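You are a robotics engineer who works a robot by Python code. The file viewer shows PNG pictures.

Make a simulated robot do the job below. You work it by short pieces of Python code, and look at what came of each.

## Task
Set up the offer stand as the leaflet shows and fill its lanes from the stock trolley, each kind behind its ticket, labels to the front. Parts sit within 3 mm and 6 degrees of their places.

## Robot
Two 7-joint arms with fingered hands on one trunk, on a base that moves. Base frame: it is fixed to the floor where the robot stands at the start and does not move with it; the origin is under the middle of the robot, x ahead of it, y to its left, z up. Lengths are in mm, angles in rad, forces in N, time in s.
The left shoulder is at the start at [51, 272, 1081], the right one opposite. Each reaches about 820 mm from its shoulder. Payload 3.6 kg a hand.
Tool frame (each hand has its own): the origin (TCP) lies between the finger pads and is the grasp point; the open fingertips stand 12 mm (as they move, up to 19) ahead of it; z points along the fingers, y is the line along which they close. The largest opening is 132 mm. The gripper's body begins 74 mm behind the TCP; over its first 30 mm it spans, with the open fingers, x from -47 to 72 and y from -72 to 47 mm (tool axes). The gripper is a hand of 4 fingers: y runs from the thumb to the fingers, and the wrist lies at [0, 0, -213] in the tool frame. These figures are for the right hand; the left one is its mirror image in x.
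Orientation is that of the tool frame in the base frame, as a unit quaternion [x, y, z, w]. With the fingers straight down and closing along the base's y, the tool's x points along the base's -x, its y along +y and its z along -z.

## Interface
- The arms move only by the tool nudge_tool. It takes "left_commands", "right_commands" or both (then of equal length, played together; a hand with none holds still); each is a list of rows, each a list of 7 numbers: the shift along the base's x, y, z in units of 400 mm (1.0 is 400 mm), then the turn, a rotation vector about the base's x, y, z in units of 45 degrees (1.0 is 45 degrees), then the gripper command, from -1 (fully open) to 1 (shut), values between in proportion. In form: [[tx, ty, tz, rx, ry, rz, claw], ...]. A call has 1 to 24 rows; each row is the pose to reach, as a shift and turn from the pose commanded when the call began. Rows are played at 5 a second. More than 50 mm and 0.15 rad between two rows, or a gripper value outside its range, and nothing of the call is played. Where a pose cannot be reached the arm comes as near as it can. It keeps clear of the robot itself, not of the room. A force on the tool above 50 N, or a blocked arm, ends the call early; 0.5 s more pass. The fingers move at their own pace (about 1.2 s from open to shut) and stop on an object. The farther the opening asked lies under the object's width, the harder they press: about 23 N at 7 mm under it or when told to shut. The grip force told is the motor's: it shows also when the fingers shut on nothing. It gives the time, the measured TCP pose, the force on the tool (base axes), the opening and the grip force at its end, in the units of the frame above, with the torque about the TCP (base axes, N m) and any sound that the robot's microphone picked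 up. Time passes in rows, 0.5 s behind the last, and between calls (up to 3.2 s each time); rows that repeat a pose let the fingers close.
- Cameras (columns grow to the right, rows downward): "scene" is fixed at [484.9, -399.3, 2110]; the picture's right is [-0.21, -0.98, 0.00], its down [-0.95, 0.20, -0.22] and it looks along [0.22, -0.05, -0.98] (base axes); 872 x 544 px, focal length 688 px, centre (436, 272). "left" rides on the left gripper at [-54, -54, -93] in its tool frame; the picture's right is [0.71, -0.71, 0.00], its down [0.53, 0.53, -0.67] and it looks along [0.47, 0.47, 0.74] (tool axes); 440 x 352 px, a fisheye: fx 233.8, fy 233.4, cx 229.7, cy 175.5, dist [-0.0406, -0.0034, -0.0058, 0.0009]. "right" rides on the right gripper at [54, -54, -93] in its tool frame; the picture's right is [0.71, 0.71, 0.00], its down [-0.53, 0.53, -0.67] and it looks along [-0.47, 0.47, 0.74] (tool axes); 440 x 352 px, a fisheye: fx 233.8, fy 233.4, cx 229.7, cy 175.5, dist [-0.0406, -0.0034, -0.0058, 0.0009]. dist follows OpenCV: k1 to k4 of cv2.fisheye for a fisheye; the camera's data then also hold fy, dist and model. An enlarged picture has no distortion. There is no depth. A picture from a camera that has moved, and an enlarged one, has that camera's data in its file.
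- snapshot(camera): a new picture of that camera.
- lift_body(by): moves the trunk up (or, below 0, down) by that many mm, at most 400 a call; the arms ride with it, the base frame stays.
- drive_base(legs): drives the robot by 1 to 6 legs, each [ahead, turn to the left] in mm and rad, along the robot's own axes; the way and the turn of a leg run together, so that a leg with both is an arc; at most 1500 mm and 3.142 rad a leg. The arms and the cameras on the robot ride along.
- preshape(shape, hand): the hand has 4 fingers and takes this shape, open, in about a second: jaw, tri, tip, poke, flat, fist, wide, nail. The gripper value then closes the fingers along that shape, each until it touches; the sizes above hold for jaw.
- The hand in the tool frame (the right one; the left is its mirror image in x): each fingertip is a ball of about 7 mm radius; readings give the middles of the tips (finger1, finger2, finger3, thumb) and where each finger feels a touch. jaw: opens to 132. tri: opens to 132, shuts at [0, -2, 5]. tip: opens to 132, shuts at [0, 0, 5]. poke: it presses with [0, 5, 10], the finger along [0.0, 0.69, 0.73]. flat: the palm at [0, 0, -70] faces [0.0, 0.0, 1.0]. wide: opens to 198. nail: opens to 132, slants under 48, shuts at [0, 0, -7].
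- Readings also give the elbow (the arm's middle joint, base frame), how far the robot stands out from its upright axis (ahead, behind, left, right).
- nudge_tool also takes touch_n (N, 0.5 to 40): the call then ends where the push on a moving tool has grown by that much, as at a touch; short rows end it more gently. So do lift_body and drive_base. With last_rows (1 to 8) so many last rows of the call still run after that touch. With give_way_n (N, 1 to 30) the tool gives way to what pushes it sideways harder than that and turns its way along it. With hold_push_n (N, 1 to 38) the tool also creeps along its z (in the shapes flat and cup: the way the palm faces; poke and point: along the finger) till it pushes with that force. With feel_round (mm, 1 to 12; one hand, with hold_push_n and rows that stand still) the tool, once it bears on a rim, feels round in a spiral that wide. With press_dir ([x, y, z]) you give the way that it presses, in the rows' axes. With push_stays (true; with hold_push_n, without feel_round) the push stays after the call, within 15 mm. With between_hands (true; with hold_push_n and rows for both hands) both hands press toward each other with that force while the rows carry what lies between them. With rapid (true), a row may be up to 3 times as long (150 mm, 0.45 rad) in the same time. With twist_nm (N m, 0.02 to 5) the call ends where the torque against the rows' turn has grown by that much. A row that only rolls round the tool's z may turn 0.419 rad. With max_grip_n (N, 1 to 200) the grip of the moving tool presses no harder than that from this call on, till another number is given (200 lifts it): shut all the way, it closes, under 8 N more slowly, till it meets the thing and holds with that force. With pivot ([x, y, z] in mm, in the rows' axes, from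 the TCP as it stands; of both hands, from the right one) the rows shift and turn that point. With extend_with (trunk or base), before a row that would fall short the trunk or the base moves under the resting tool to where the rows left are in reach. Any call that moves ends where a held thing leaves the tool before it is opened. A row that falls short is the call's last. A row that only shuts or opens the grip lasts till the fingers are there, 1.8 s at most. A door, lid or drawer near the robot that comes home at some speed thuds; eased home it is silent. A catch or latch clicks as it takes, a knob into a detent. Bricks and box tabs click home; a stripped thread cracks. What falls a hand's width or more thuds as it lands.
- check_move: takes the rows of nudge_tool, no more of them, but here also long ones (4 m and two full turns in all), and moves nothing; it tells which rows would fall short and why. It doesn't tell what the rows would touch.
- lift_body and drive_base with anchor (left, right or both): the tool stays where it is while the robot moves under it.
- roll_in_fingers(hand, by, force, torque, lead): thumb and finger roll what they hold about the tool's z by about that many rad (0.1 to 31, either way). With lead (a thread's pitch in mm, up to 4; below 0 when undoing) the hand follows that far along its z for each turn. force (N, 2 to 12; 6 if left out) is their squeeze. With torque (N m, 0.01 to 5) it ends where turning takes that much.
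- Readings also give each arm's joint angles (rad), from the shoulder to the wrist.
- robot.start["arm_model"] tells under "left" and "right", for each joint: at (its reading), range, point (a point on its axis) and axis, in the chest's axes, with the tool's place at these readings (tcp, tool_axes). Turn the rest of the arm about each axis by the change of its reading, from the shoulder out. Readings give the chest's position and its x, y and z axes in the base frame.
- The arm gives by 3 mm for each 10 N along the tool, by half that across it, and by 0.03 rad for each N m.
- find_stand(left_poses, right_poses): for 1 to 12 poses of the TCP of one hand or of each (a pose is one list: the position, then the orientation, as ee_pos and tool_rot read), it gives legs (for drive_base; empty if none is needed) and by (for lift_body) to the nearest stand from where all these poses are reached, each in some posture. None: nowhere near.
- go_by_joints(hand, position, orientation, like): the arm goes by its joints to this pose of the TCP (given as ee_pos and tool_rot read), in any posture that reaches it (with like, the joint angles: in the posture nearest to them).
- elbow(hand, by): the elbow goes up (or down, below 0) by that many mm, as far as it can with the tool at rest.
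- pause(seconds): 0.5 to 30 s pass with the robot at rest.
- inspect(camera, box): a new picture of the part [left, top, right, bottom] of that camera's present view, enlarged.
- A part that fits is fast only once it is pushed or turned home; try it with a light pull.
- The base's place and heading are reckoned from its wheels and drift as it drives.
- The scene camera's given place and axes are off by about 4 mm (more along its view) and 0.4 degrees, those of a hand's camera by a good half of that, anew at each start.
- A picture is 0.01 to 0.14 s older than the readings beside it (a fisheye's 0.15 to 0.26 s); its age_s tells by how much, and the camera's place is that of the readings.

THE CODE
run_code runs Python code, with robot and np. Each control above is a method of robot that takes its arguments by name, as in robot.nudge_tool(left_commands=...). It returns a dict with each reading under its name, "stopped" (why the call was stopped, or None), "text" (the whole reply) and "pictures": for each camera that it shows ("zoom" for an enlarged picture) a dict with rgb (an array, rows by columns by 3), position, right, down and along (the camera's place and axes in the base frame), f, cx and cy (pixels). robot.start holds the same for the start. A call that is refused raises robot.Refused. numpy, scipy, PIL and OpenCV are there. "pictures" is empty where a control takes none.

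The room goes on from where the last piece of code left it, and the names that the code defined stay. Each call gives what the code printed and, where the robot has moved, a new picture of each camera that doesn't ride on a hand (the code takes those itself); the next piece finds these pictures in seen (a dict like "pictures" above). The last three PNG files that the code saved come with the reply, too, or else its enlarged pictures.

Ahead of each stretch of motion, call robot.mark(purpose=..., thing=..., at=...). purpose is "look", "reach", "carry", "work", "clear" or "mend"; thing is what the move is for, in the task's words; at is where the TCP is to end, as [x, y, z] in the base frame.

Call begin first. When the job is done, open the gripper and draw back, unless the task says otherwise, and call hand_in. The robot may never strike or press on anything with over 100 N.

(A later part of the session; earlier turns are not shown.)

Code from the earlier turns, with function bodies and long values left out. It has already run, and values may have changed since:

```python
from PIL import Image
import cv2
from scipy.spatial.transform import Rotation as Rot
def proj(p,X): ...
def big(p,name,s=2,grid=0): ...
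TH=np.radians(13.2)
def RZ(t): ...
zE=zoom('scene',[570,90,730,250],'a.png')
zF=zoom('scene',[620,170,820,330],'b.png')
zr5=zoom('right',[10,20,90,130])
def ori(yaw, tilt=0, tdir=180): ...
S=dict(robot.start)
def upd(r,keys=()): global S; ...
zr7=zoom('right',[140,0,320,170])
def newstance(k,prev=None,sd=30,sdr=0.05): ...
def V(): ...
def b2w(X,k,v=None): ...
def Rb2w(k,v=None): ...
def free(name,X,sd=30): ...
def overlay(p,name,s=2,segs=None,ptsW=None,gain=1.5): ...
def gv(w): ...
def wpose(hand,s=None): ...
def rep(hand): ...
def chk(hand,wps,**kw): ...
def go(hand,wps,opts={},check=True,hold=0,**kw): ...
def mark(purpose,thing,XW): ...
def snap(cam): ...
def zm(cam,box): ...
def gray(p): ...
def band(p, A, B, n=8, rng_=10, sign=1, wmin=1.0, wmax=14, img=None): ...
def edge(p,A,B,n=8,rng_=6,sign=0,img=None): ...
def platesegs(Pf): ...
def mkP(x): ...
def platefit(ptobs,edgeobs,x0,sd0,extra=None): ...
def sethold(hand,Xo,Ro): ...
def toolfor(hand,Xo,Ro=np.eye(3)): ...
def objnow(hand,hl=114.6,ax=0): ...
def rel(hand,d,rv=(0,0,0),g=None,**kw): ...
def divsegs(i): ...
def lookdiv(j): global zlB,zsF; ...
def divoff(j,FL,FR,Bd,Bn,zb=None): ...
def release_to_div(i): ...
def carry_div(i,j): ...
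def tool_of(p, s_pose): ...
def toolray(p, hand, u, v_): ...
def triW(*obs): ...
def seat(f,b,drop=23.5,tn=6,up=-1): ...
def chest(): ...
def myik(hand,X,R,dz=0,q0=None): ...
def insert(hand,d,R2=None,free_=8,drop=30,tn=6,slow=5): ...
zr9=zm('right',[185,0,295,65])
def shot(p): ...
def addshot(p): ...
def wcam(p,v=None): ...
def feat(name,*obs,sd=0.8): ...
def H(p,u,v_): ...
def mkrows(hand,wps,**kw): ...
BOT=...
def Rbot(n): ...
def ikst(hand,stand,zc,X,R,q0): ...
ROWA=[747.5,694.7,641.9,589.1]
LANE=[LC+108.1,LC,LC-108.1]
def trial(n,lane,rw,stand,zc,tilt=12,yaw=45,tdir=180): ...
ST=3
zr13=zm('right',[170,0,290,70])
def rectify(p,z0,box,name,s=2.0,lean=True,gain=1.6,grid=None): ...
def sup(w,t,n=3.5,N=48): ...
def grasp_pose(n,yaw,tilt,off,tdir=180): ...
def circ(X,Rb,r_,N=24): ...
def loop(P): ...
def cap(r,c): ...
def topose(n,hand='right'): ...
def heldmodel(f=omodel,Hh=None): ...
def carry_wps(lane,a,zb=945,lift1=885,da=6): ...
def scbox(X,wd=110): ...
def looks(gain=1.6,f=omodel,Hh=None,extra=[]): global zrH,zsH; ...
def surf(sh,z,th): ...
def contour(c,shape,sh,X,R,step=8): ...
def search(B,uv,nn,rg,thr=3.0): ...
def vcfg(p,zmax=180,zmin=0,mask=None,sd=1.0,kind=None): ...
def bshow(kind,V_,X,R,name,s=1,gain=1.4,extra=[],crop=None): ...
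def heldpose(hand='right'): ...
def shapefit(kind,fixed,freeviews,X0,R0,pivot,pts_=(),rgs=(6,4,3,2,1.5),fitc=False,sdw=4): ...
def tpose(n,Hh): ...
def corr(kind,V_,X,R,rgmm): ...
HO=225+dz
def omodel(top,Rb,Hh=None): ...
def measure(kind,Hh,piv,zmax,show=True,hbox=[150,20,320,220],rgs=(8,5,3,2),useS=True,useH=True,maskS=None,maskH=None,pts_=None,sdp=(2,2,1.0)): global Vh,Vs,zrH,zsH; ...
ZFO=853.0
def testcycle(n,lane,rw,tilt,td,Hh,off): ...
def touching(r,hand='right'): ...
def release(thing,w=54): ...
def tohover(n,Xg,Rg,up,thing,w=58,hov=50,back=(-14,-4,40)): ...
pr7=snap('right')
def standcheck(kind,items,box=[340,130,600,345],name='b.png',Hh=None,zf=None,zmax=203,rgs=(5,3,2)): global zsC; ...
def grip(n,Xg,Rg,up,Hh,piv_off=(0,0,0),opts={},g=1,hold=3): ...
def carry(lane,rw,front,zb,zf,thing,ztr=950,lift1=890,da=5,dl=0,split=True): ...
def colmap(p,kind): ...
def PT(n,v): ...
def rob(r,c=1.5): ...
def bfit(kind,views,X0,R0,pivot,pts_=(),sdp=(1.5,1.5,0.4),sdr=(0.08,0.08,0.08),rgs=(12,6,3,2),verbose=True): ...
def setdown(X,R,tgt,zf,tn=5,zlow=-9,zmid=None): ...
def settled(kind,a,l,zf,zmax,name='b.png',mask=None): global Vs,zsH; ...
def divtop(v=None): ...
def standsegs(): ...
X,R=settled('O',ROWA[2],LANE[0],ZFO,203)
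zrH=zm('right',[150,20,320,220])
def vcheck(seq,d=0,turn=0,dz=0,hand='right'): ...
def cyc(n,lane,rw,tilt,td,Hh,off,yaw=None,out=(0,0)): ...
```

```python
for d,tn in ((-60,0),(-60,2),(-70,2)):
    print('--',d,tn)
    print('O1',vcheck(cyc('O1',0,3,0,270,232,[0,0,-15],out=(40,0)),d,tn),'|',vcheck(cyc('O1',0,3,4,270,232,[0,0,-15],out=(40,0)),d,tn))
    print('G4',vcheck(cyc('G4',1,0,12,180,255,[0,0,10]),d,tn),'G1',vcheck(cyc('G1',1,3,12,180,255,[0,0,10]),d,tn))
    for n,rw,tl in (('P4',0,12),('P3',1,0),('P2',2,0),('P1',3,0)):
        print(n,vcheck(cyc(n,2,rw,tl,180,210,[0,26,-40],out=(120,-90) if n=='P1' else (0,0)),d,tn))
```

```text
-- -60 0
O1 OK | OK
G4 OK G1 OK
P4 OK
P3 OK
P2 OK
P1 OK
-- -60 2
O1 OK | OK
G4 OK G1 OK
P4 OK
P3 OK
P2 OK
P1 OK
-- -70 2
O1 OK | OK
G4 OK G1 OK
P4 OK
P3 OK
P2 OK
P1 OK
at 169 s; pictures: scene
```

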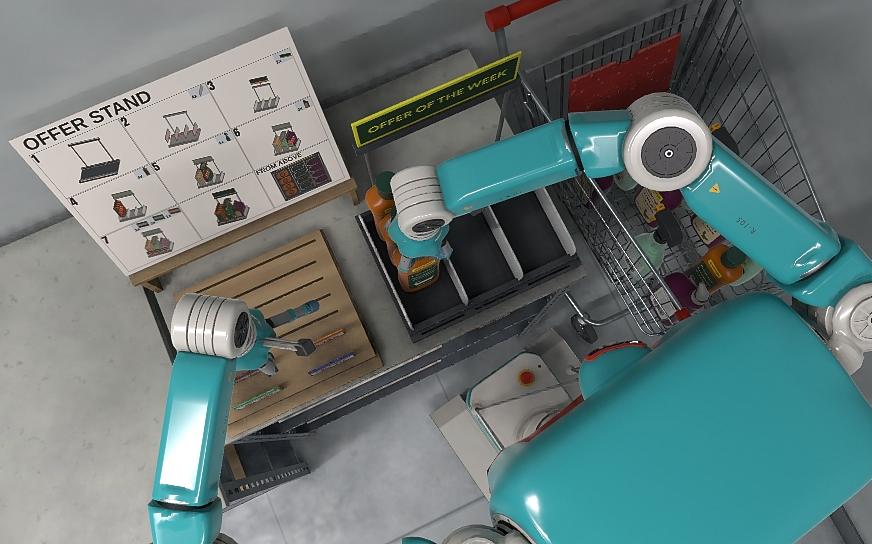

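```python
release('orange bottle')
r=rel('right',[-12,-10,60],step=25)
Xg,Rg,up=grasp_pose('O1',225,2,[0,0,-15],270)
mark('reach','orange bottle',Xg)
r=upd(robot.drive_base(legs=[[-62,0.035]]))
newstance(4,prev=3,sd=2,sdr=0.005); ST=4
print(b2w([*S['robot x, y, heading'][:2],0],ST),np.degrees(S['robot x, y, heading'][2]-TH+V()['st4_h']),S['chest position'])
zl19=zm('left',[60,0,300,200]); overlay(zl19,'b.png',gain=1.2)
p,R=wpose('right'); print(p)
r=go('right',[([560,-900,1140],Rot.from_rotvec(0.5*Rot.from_matrix(Rg@R.T).as_rotvec()).as_matrix()@R),(Xg+up*190+[50,20,0],Rg,gv(58)),(Xg+up*50,Rg,gv(58))],step=47,rstep=0.14,blend=70)
```

```text
right W [ 641.  -592.  1084.4] yaw 40.47 zaxis [  18.   55. -998.] F [ 0.3  0.2 -0.4] M [ 12.   7. -30.] w 55.3 gf 0.0 t 170.8
   left_mean force: [-0.17, 0.26, -0.16]
   right_mean force: [-0.47, -0.06, -0.11]
right W [ 628.4 -602.5 1143.8] yaw 40.37 zaxis [  20.   56. -998.] F [0.3 0.3 0.5] M [-39.  10. -30.] w 55.2 gf 0.1 t 171.9
[ 154.9 -769.     0. ] 12.058562110777073 [344.9, -710.3, 1255.1]
[ 562.9 -598.2 1144.3]
right W [  426.5 -1152.3   875. ] yaw 135.16 zaxis [  -13.     1. -1000.] F [0.1 0.3 1.5] M [ 0.  0. 10.] w 58.1 gf 0.1 t 177.2
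at 177 s; pictures: scene, b.png
```

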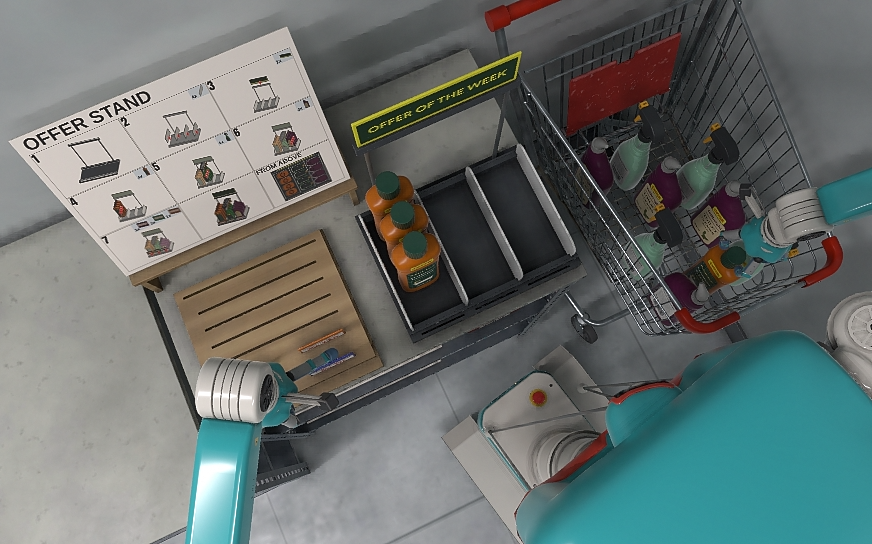

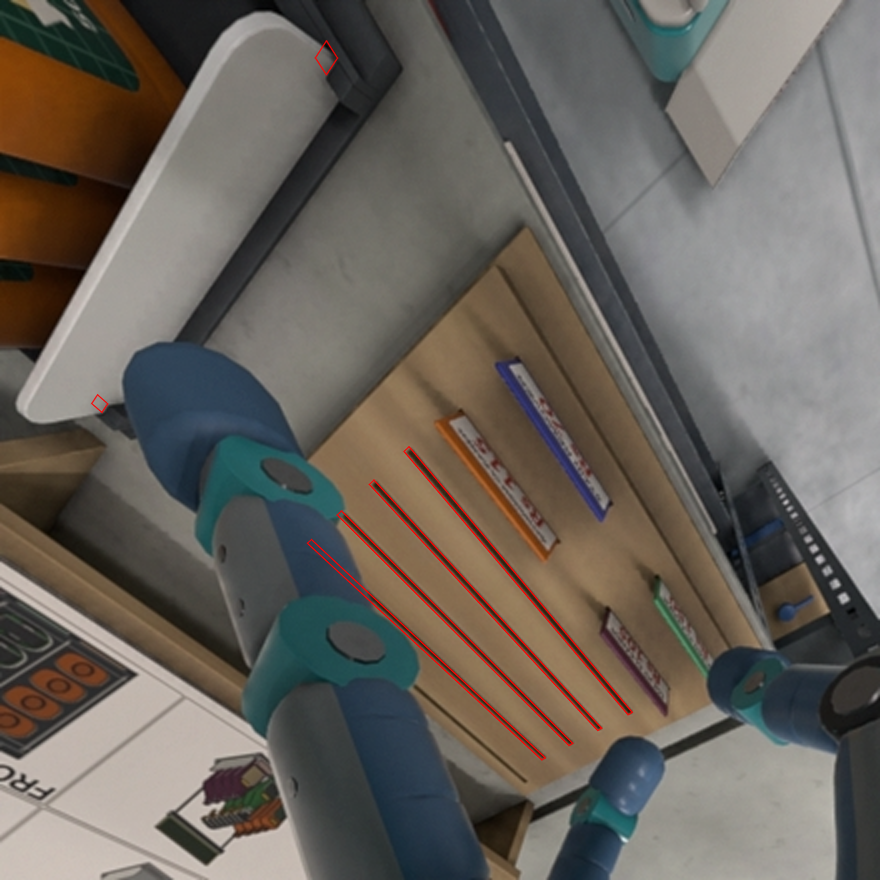

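```python
pr9=snap('right'); overlay(pr9,'a.png',segs=omodel(cap(0,1),Rbot('O1')),gain=1.6)
zl19=zm('left',[60,0,300,200]); overlay(zl19,'b.png',gain=1.2)
print(S['right_joint angles'])
```

```text
[1.21, 1.737, -2.204, 2.37, -2.262, 0.712, 0.532]
at 177 s; pictures: a.png, b.png
```

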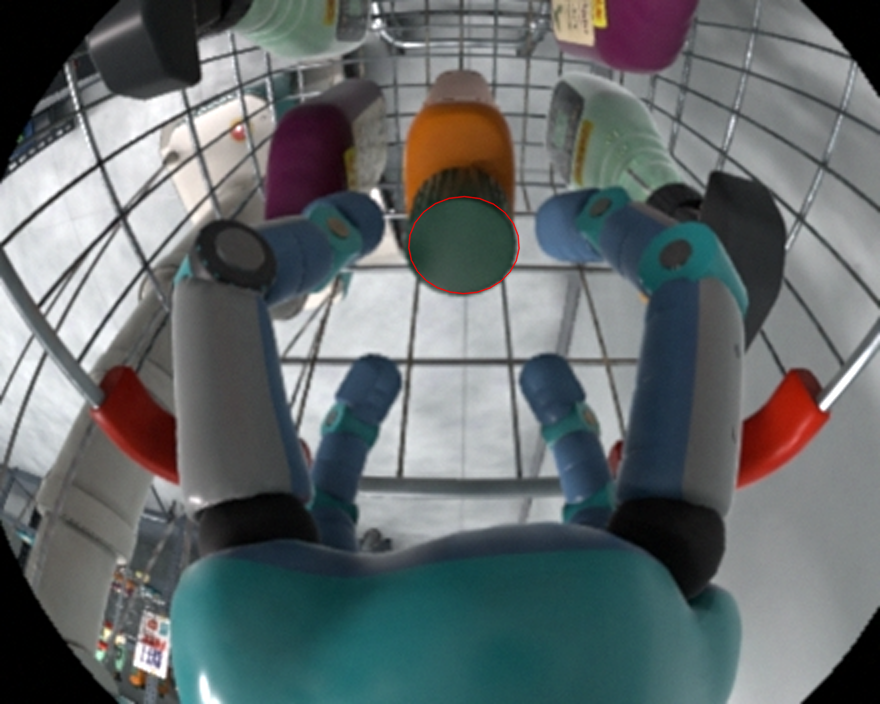

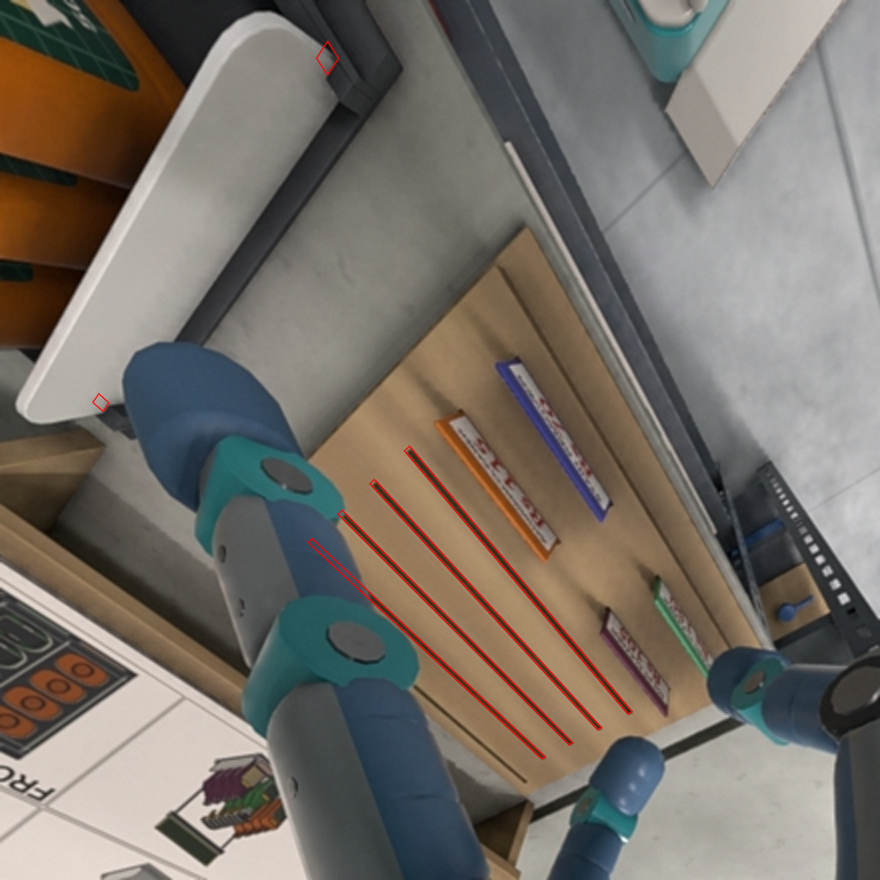

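```python
r=grip('O1',Xg,Rg,up,HO)
sethold('right',*tpose('O1',HO))
r=carry(0,3,13,30,ZFO,'orange bottle',da=45)
```

```text
right W [  428.3 -1154.6   827.4] yaw 135.16 zaxis [  -13.     1. -1000.] F [0.1 0.3 0.1] M [-22.  -5.   0.] w 58.1 gf 0.2 t 178.4
right W [  428.3 -1154.8   827.1] yaw 135.16 zaxis [  -13.     1. -1000.] F [ 0.3 -0.6 -0.1] M [29. 34. 30.] w 33.6 gf 15.8 t 180.5
   left_mean force: [-0.12, 0.07, -0.25]
   right_mean force: [0.03, -0.14, 0.14]
   right_touch: [[14.9, 0.2, 4.0], [-1.8, 17.8, 3.7], [-22.4, -0.6, 4.1], [0.1, -18.0, 3.8]]
right W [ 577.2 -585.9 1116.3] yaw -135.15 zaxis [   -2.    31. -1000.] F [ 1.  0. -6.] M [ 44. -32. -10.] w 33.2 gf 22.9 t 185.4
   right_touch: [[14.8, -0.4, 3.6], [-0.9, 18.8, 4.7], [-20.9, -0.5, 3.9], [0.0, -18.6, 4.2]]
at 185 s; pictures: scene
```

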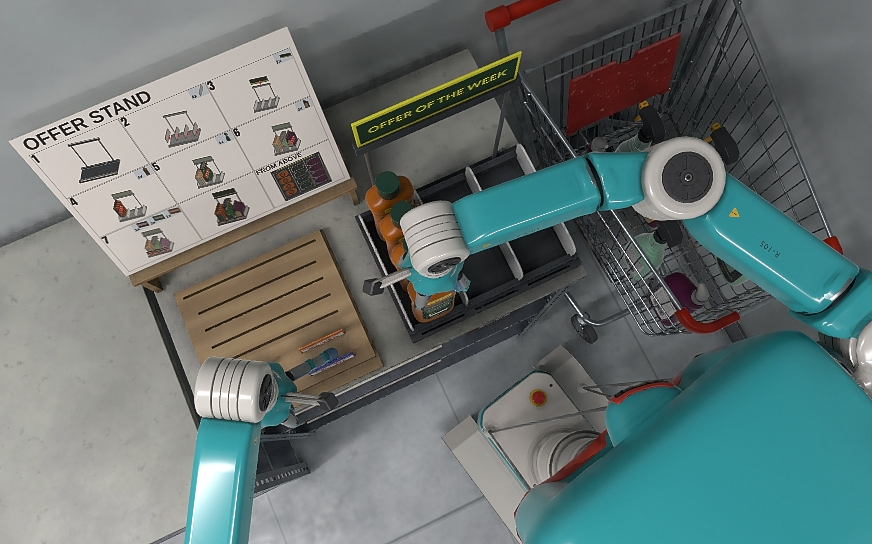

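```python
X,R=measure('O',HO,[0,0,HO-14],203,rgs=(10,6,3,2),sdp=(1.5,1.5,0.4))
```

```text
pred [ 575.3 -588.3  883.1] [-0.3  0.1 -0.3]
base [ 575.  -585.1  883.2] rpy [0.3, -0.0, -1.6] grip shift [-0.7  0.7  0.1] n [33, 81] med res 0.41
at 185 s; pictures: a.png, b.png
```

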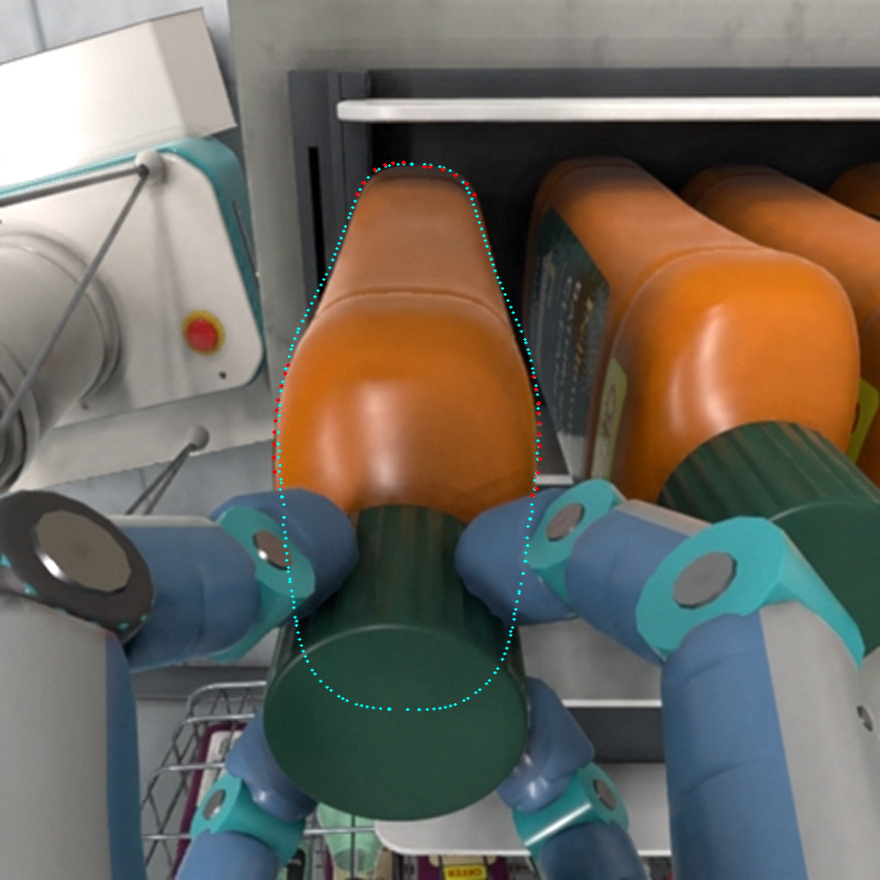

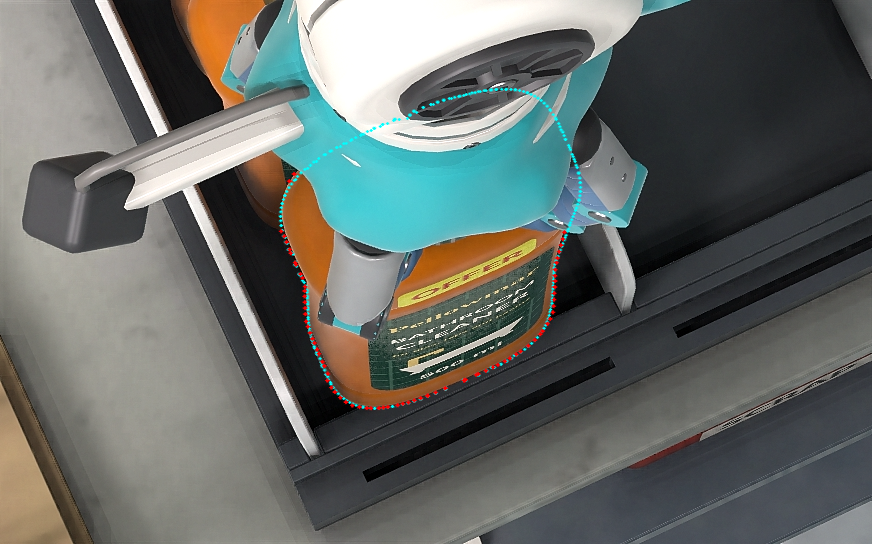

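```python
r=setdown(X,R,[ROWA[3]-0.8,LANE[0]-0.3],ZFO,zmid=877)
```

```text
STOPPED: stopped in row 16 (right hand): the force on the tool changed by as much as was asked; the commanded pose now lies on the row's line, as far along as the tool got
right W [ 591.1 -590.8 1084.5] yaw -133.66 zaxis [   -4.    30. -1000.] F [ 0.8  0.2 -2.3] M [ 34.  12. -10.] w 33.4 gf 23.0 t 189.2
   right_touch: [[14.5, 0.4, 5.6], [-0.9, 17.6, 4.0], [-20.8, -0.5, 3.9], [-0.7, -18.0, 3.5]]
held base now [ 588.6 -590.2  851.4]
at 189 s; pictures: scene
```

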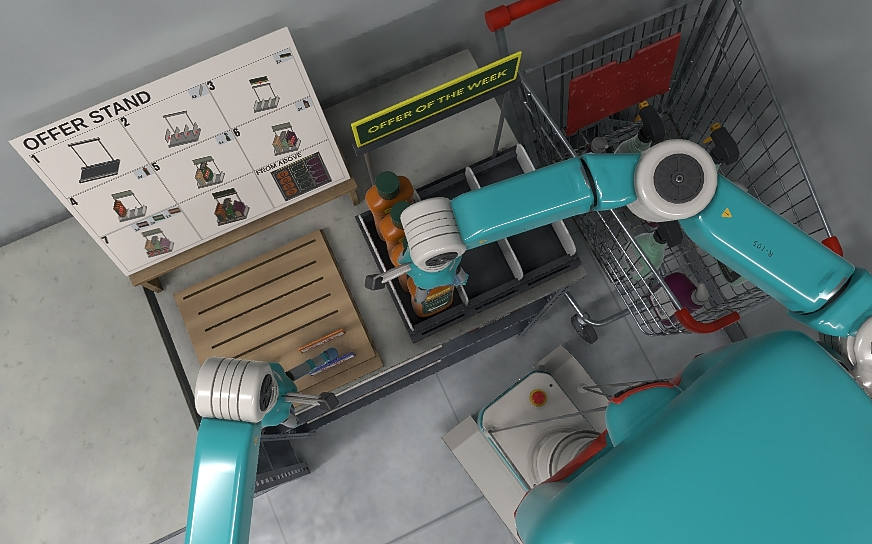

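```python
X,R=settled('O',ROWA[3],LANE[0],ZFO,203,mask=lambda e,z,nn:z>14)
zrH=zm('right',[150,20,320,220]); bshow('O',vcfg(zrH),X,R,'a.png',2,gain=1.8,extra=standsegs());
```

```text
base [ 588.9 -590.   853. ] rpy [0.2, 0.1, -1.9] grip shift [-0.2 -0.6  0. ] n [34] med res 0.43
at 189 s; pictures: b.png, a.png
```

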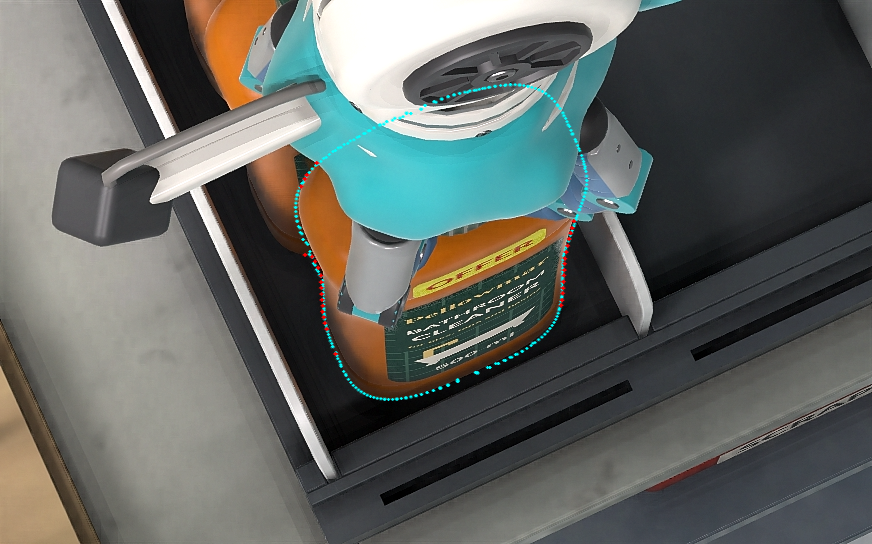

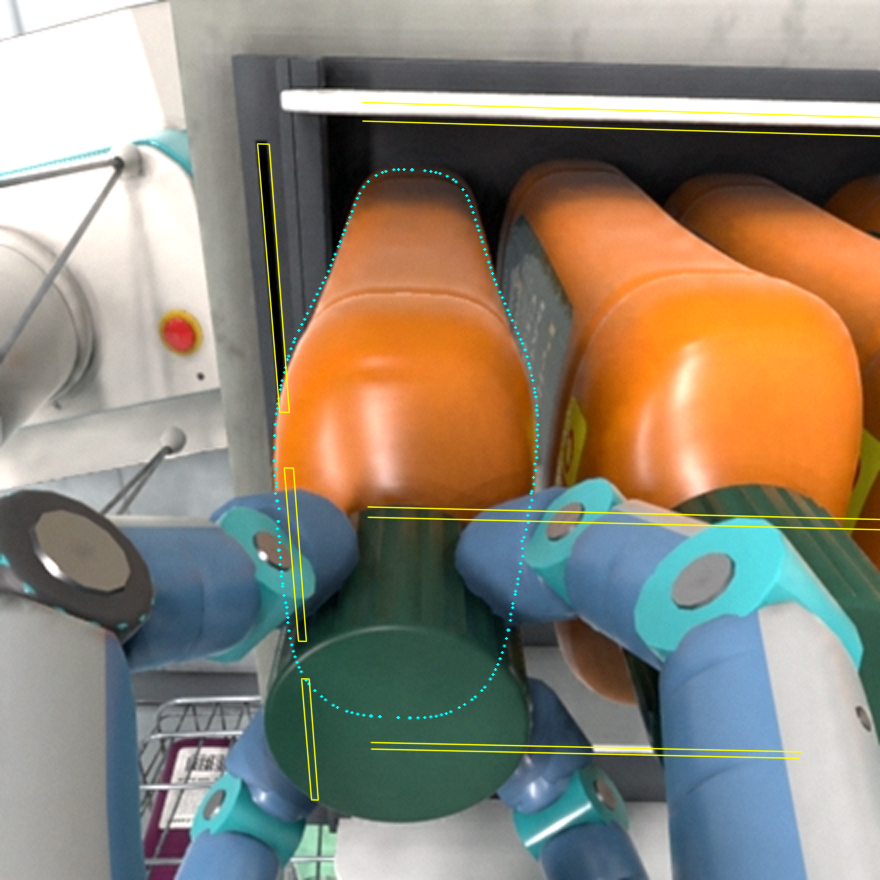

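```python
def sideview(p,n,xoff,s=3.0,yr=(-60,60),zr=(-250,45),gain=1.8,base=None):
    Rb=Rbot(n); top=cap(*BOT[n][:2]); Y,Z=np.meshgrid(np.arange(yr[1],yr[0],-1/s),np.arange(zr[1],zr[0],-1/s))
    P=top+np.stack([xoff+0*Y.ravel(),Y.ravel(),Z.ravel()],1)@Rb.T
    uv=proj(wcam(p),P).reshape(*Y.shape,2).astype(np.float32)
    im=cv2.remap(np.clip(np.asarray(p['rgb']).astype(float)*gain,0,255).astype(np.uint8),uv[...,0],uv[...,1],cv2.INTER_CUBIC)
    for z in range(int(np.ceil(zr[0]/20))*20,zr[1],20):
        y=int((zr[1]-z)*s); cv2.line(im,(0,y),(12,y),(255,255,0),1); cv2.putText(im,str(z),(14,y+4),0,0.35,(255,255,0),1)
    for y in range(-40,41,20):
        x=int((yr[1]-y)*s); cv2.line(im,(x,0),(x,im.shape[0]),(255,255,0) if y==0 else (120,120,0),1)
    return im
ims=[sideview(zr5,'G2',13.5),sideview(zF,'G2',13.5),sideview(zF,'G1',-13.5),sideview(zE,'G4',13.5)]
Image.fromarray(np.hstack(ims)).save('a.png')
ims=[sideview(zF,'P2',0),sideview(zE,'P3',0),sideview(zr5,'P1',0),sideview(pr7,'P3',0)]
Image.fromarray(np.hstack(ims)).save('b.png')
zlf=zm('scene',[225,160,285,197]); zlf2=zm('scene',[290,90,325,115]); 
zlf3=zm('left',[0,140,90,230]); big(zlf3,'c.png')
```

```text
at 189 s; pictures: a.png, b.png, c.png
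```

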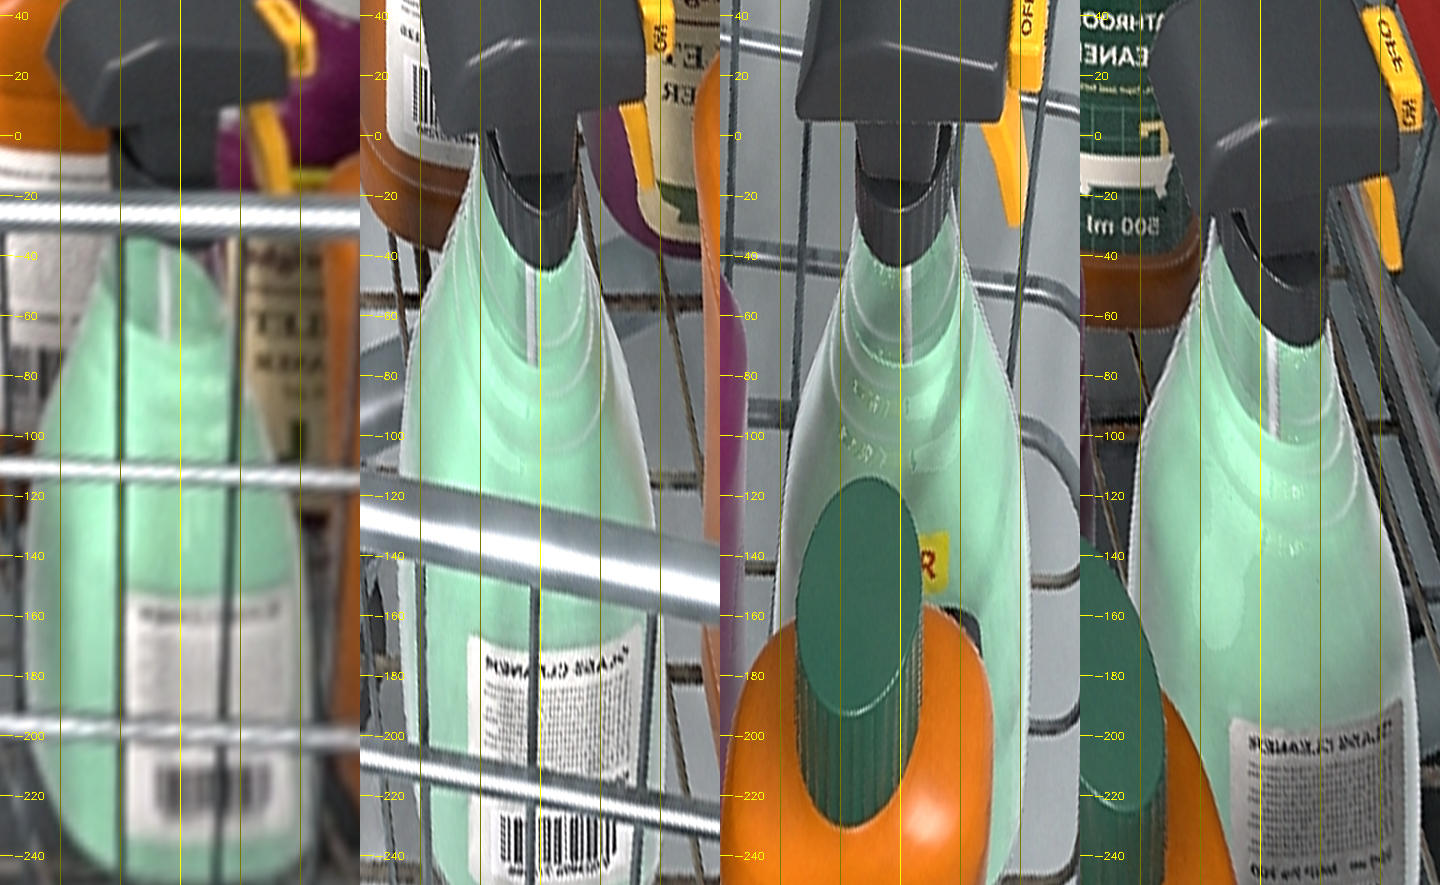

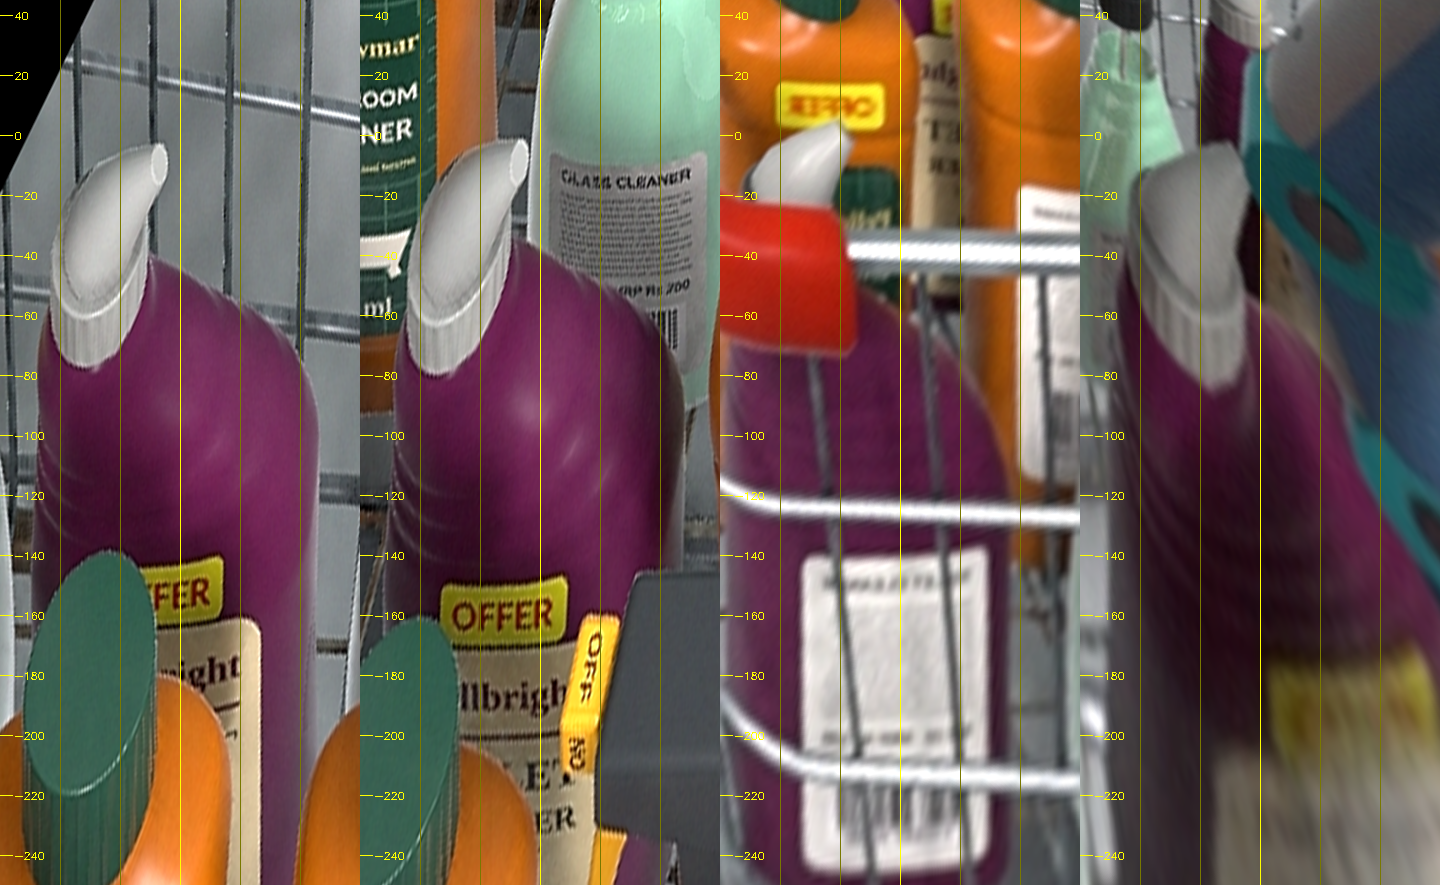

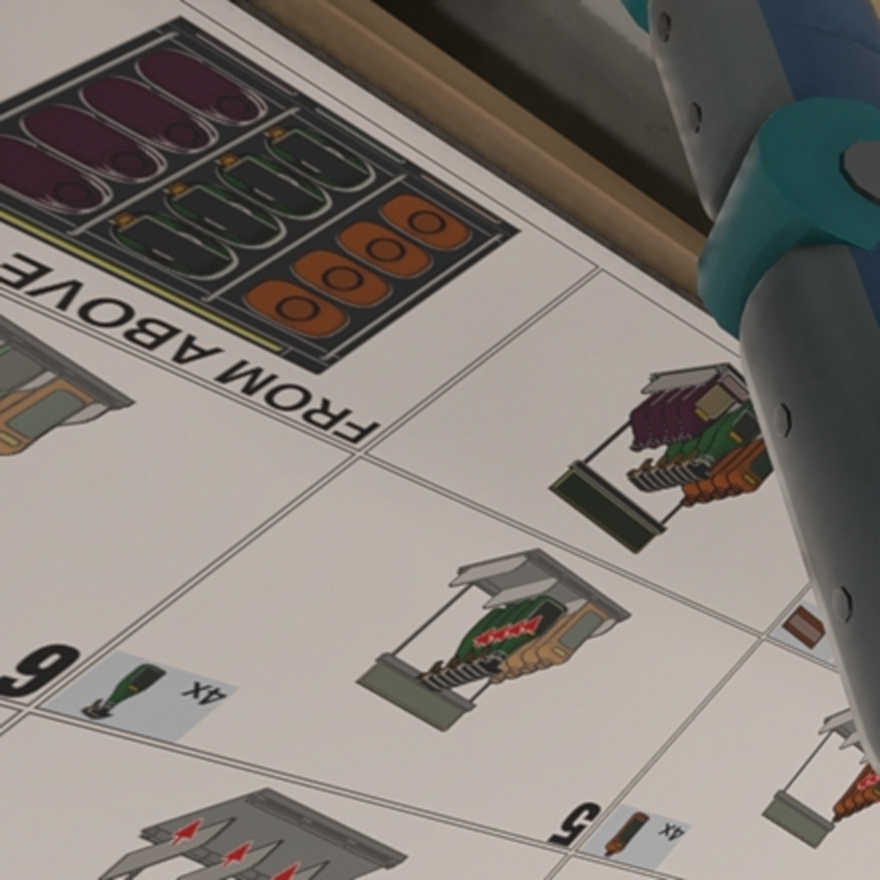

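```python
for i,p in enumerate((zr9,zr7)):
    g=[]
    for n in ('G1','G2','G3','G4'):
        g.append(cap(*BOT[n][:2])+np.array([[13.5,8,31],[13.5,-35,31],[-13.5,-35,31],[-13.5,8,31]])@Rbot(n).T)
    rectify(p,837+31,(360,800,-1310,-1000),'ab'[i]+'.png',s=2.3,grid=g,gain=2.2)
rectify(zr13,837+31,(500,800,-1290,-1020),'c.png',s=3,grid=g,gain=2.2);
```

```text
at 189 s; pictures: a.png, b.png, c.png
```

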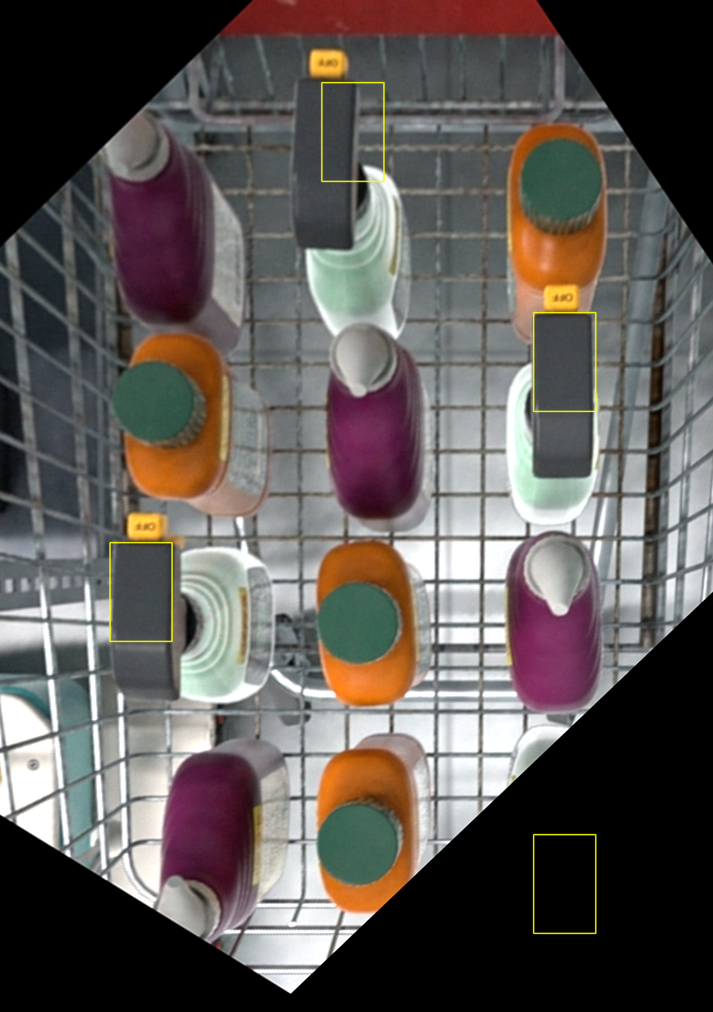

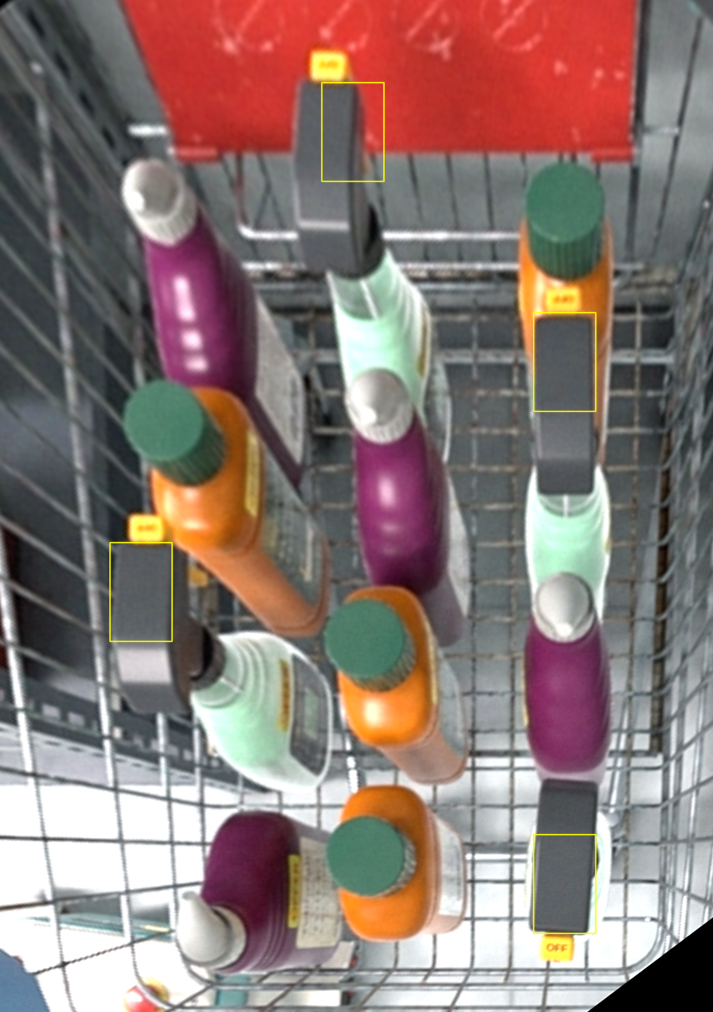

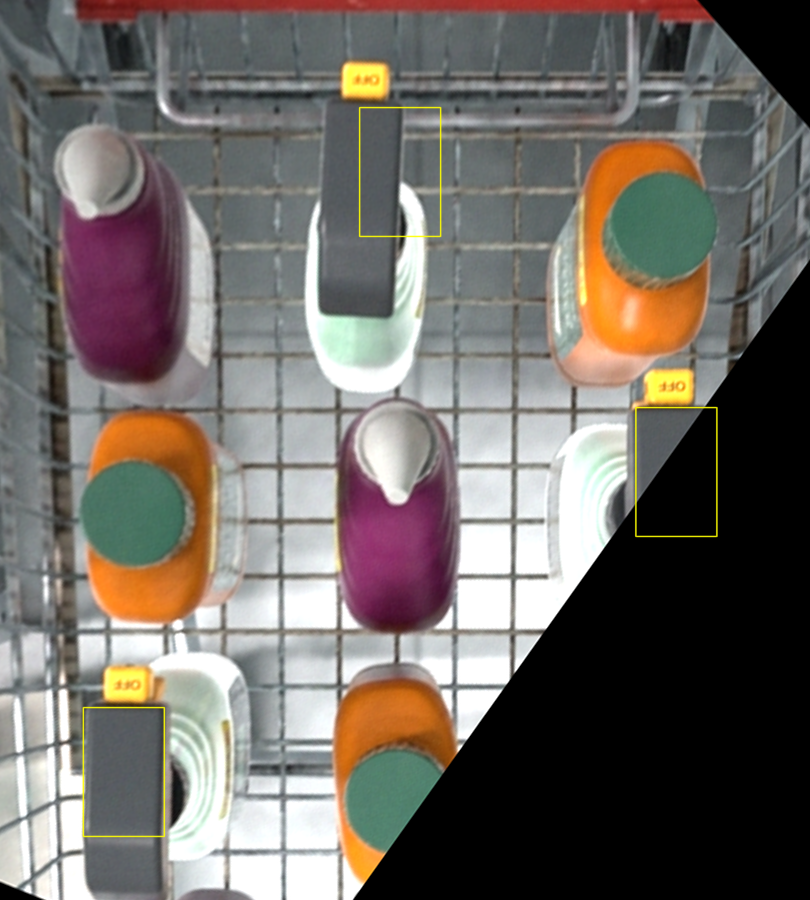

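```python
import inspect
print(wpose('right')); print(wpose('left'))
```

```text
(array([ 591.1, -590.8, 1084.5]), array([[ 0.7,  0.7, -0. ],
       [ 0.7, -0.7,  0. ],
       [ 0. , -0. , -1. ]]))
(array([ 511.9, -318.2, 1123.8]), array([[-0.2,  1. ,  0. ],
       [ 1. ,  0.2, -0. ],
       [-0. , -0. , -1. ]]))
at 189 s; pictures: none, as the robot has not moved
```

```python
release('orange bottle')
zT=zm('scene',scbox(cap(2,1)+[-30,0,-50],260))
Image.fromarray(np.clip(np.asarray(zT['rgb']).astype(float)*1.4,0,255).astype(np.uint8)).save('a.png')
print(zT['rgb'].shape)
```

```text
right W [ 590.9 -591.  1084.2] yaw -133.66 zaxis [   -4.    30. -1000.] F [-0.3  0.2  0.3] M [22. 46. 40.] w 52.8 gf 0.0 t 190.7
   left_mean force: [-0.2, 0.2, -0.05]
   right_mean force: [-0.36, 0.11, 0.52]
(544, 872, 3)
at 191 s; pictures: scene, a.png
```

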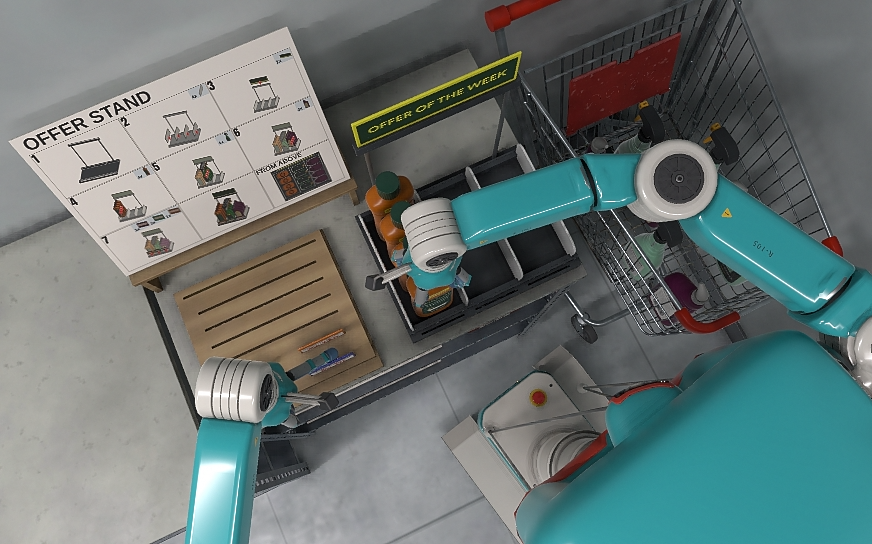

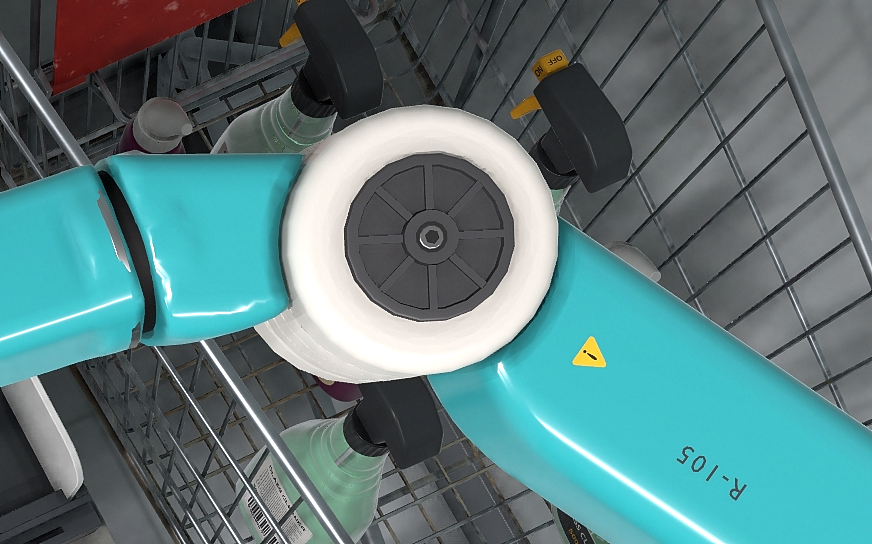

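```python
n='G4'
Xg,Rg,up=grasp_pose(n,45-1.5,16,[12.8,-2.3,17])
print(Xg)
r=tohover(n,Xg,Rg,up,'green spray bottle',w=66,hov=55)
```

```text
[  731.2 -1141.8   843.7]
right W [  732.5 -1139.9   896.9] yaw 132.44 zaxis [ -53.  277. -959.] F [0.2 0.3 0.4] M [19. -5. 40.] w 65.1 gf 0.1 t 194.8
at 195 s; pictures: scene
```

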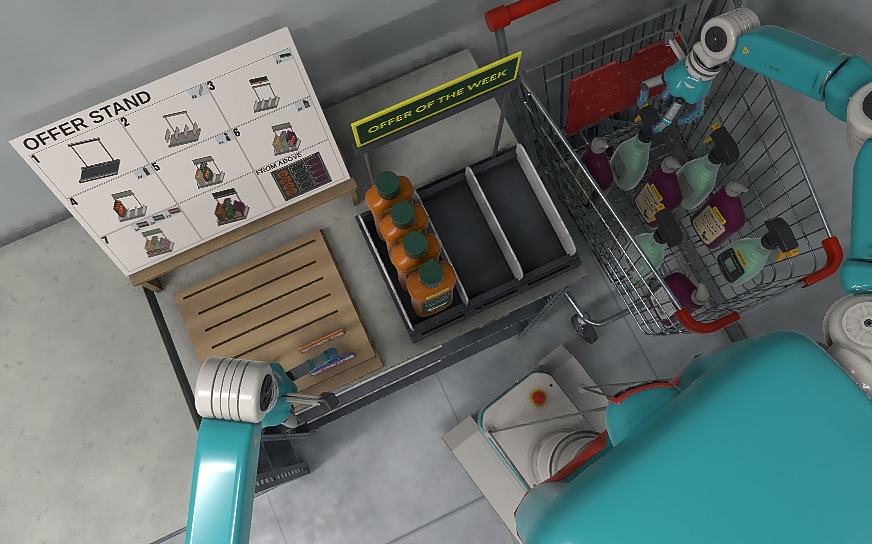

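```python
def headsegs(top,Rb):
    sg=[]
    def Q(p): return top+Rb@np.array(p,float)
    for z in (31,8):
        c=[(13.5,35,z),(13.5,-35,z),(-13.5,-35,z),(-13.5,35,z)]
        sg+=[(Q(c[i]),Q(c[(i+1)%4])) for i in range(4)]
    sg+=[(Q((0,-35,22)),Q((0,-48,22))),(Q((0,0,31)),Q((0,0,-240)))]
    return sg
Rb=Rbot('G4')@RZ(np.radians(-1.5)); top=cap(3,1)+Rbot('G4')@np.array([12.8,-2.3,0])
zg1=zm('right',[110,0,370,260]); overlay(zg1,'a.png',1,headsegs(top,Rb))
zg1s=zm('scene',scbox(top+[0,0,-50],150)); overlay(zg1s,'b.png',1,headsegs(top,Rb))
print(zg1['rgb'].shape)
```

```text
(440, 440, 3)
at 195 s; pictures: a.png, b.png
```

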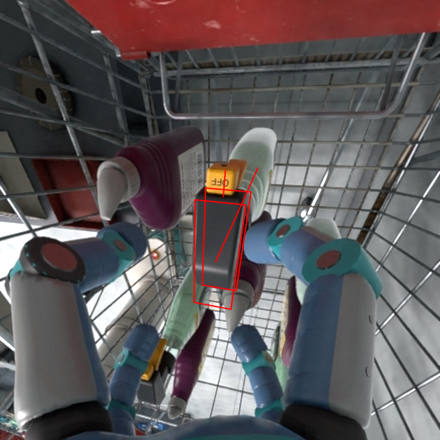

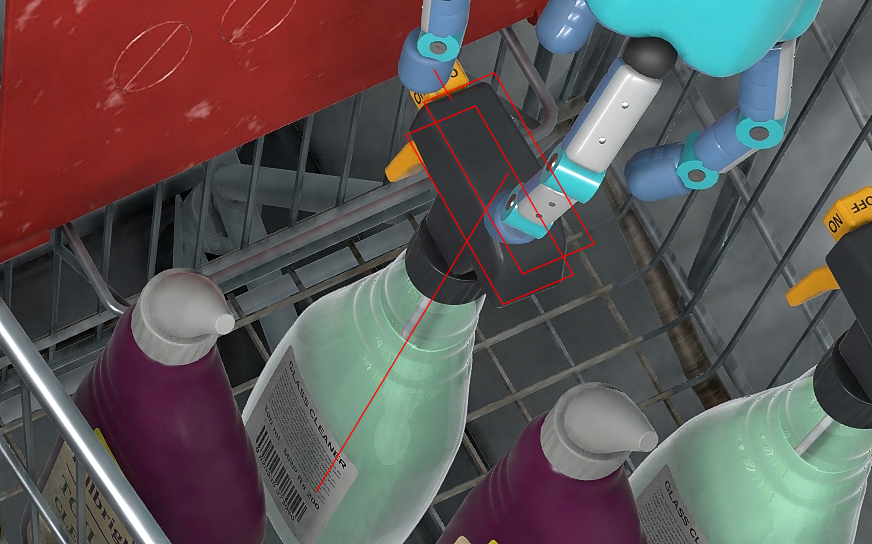

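```python
zg1=zm('right',[190,70,290,190]); 
tips=[Xg+Rg@np.array(q,float) for q in [(29,0,5),(0,29,5),(-29,0,5),(0,-29,5)]]
overlay(zg1,'a.png',2,headsegs(top,Rb),ptsW=np.array(tips))
overlay(zg1s,'b.png',1,[],ptsW=np.array(tips),gain=2.2)
print([Rb.T@(t-top) for t in tips])
```

```text
[array([-19.7, -20.5,  11.2]), array([-19.7,  20.5,  11.5]), array([19.7, 20.5, 22.8]), array([ 19.7, -20.5,  22.5])]
at 195 s; pictures: a.png, b.png
```

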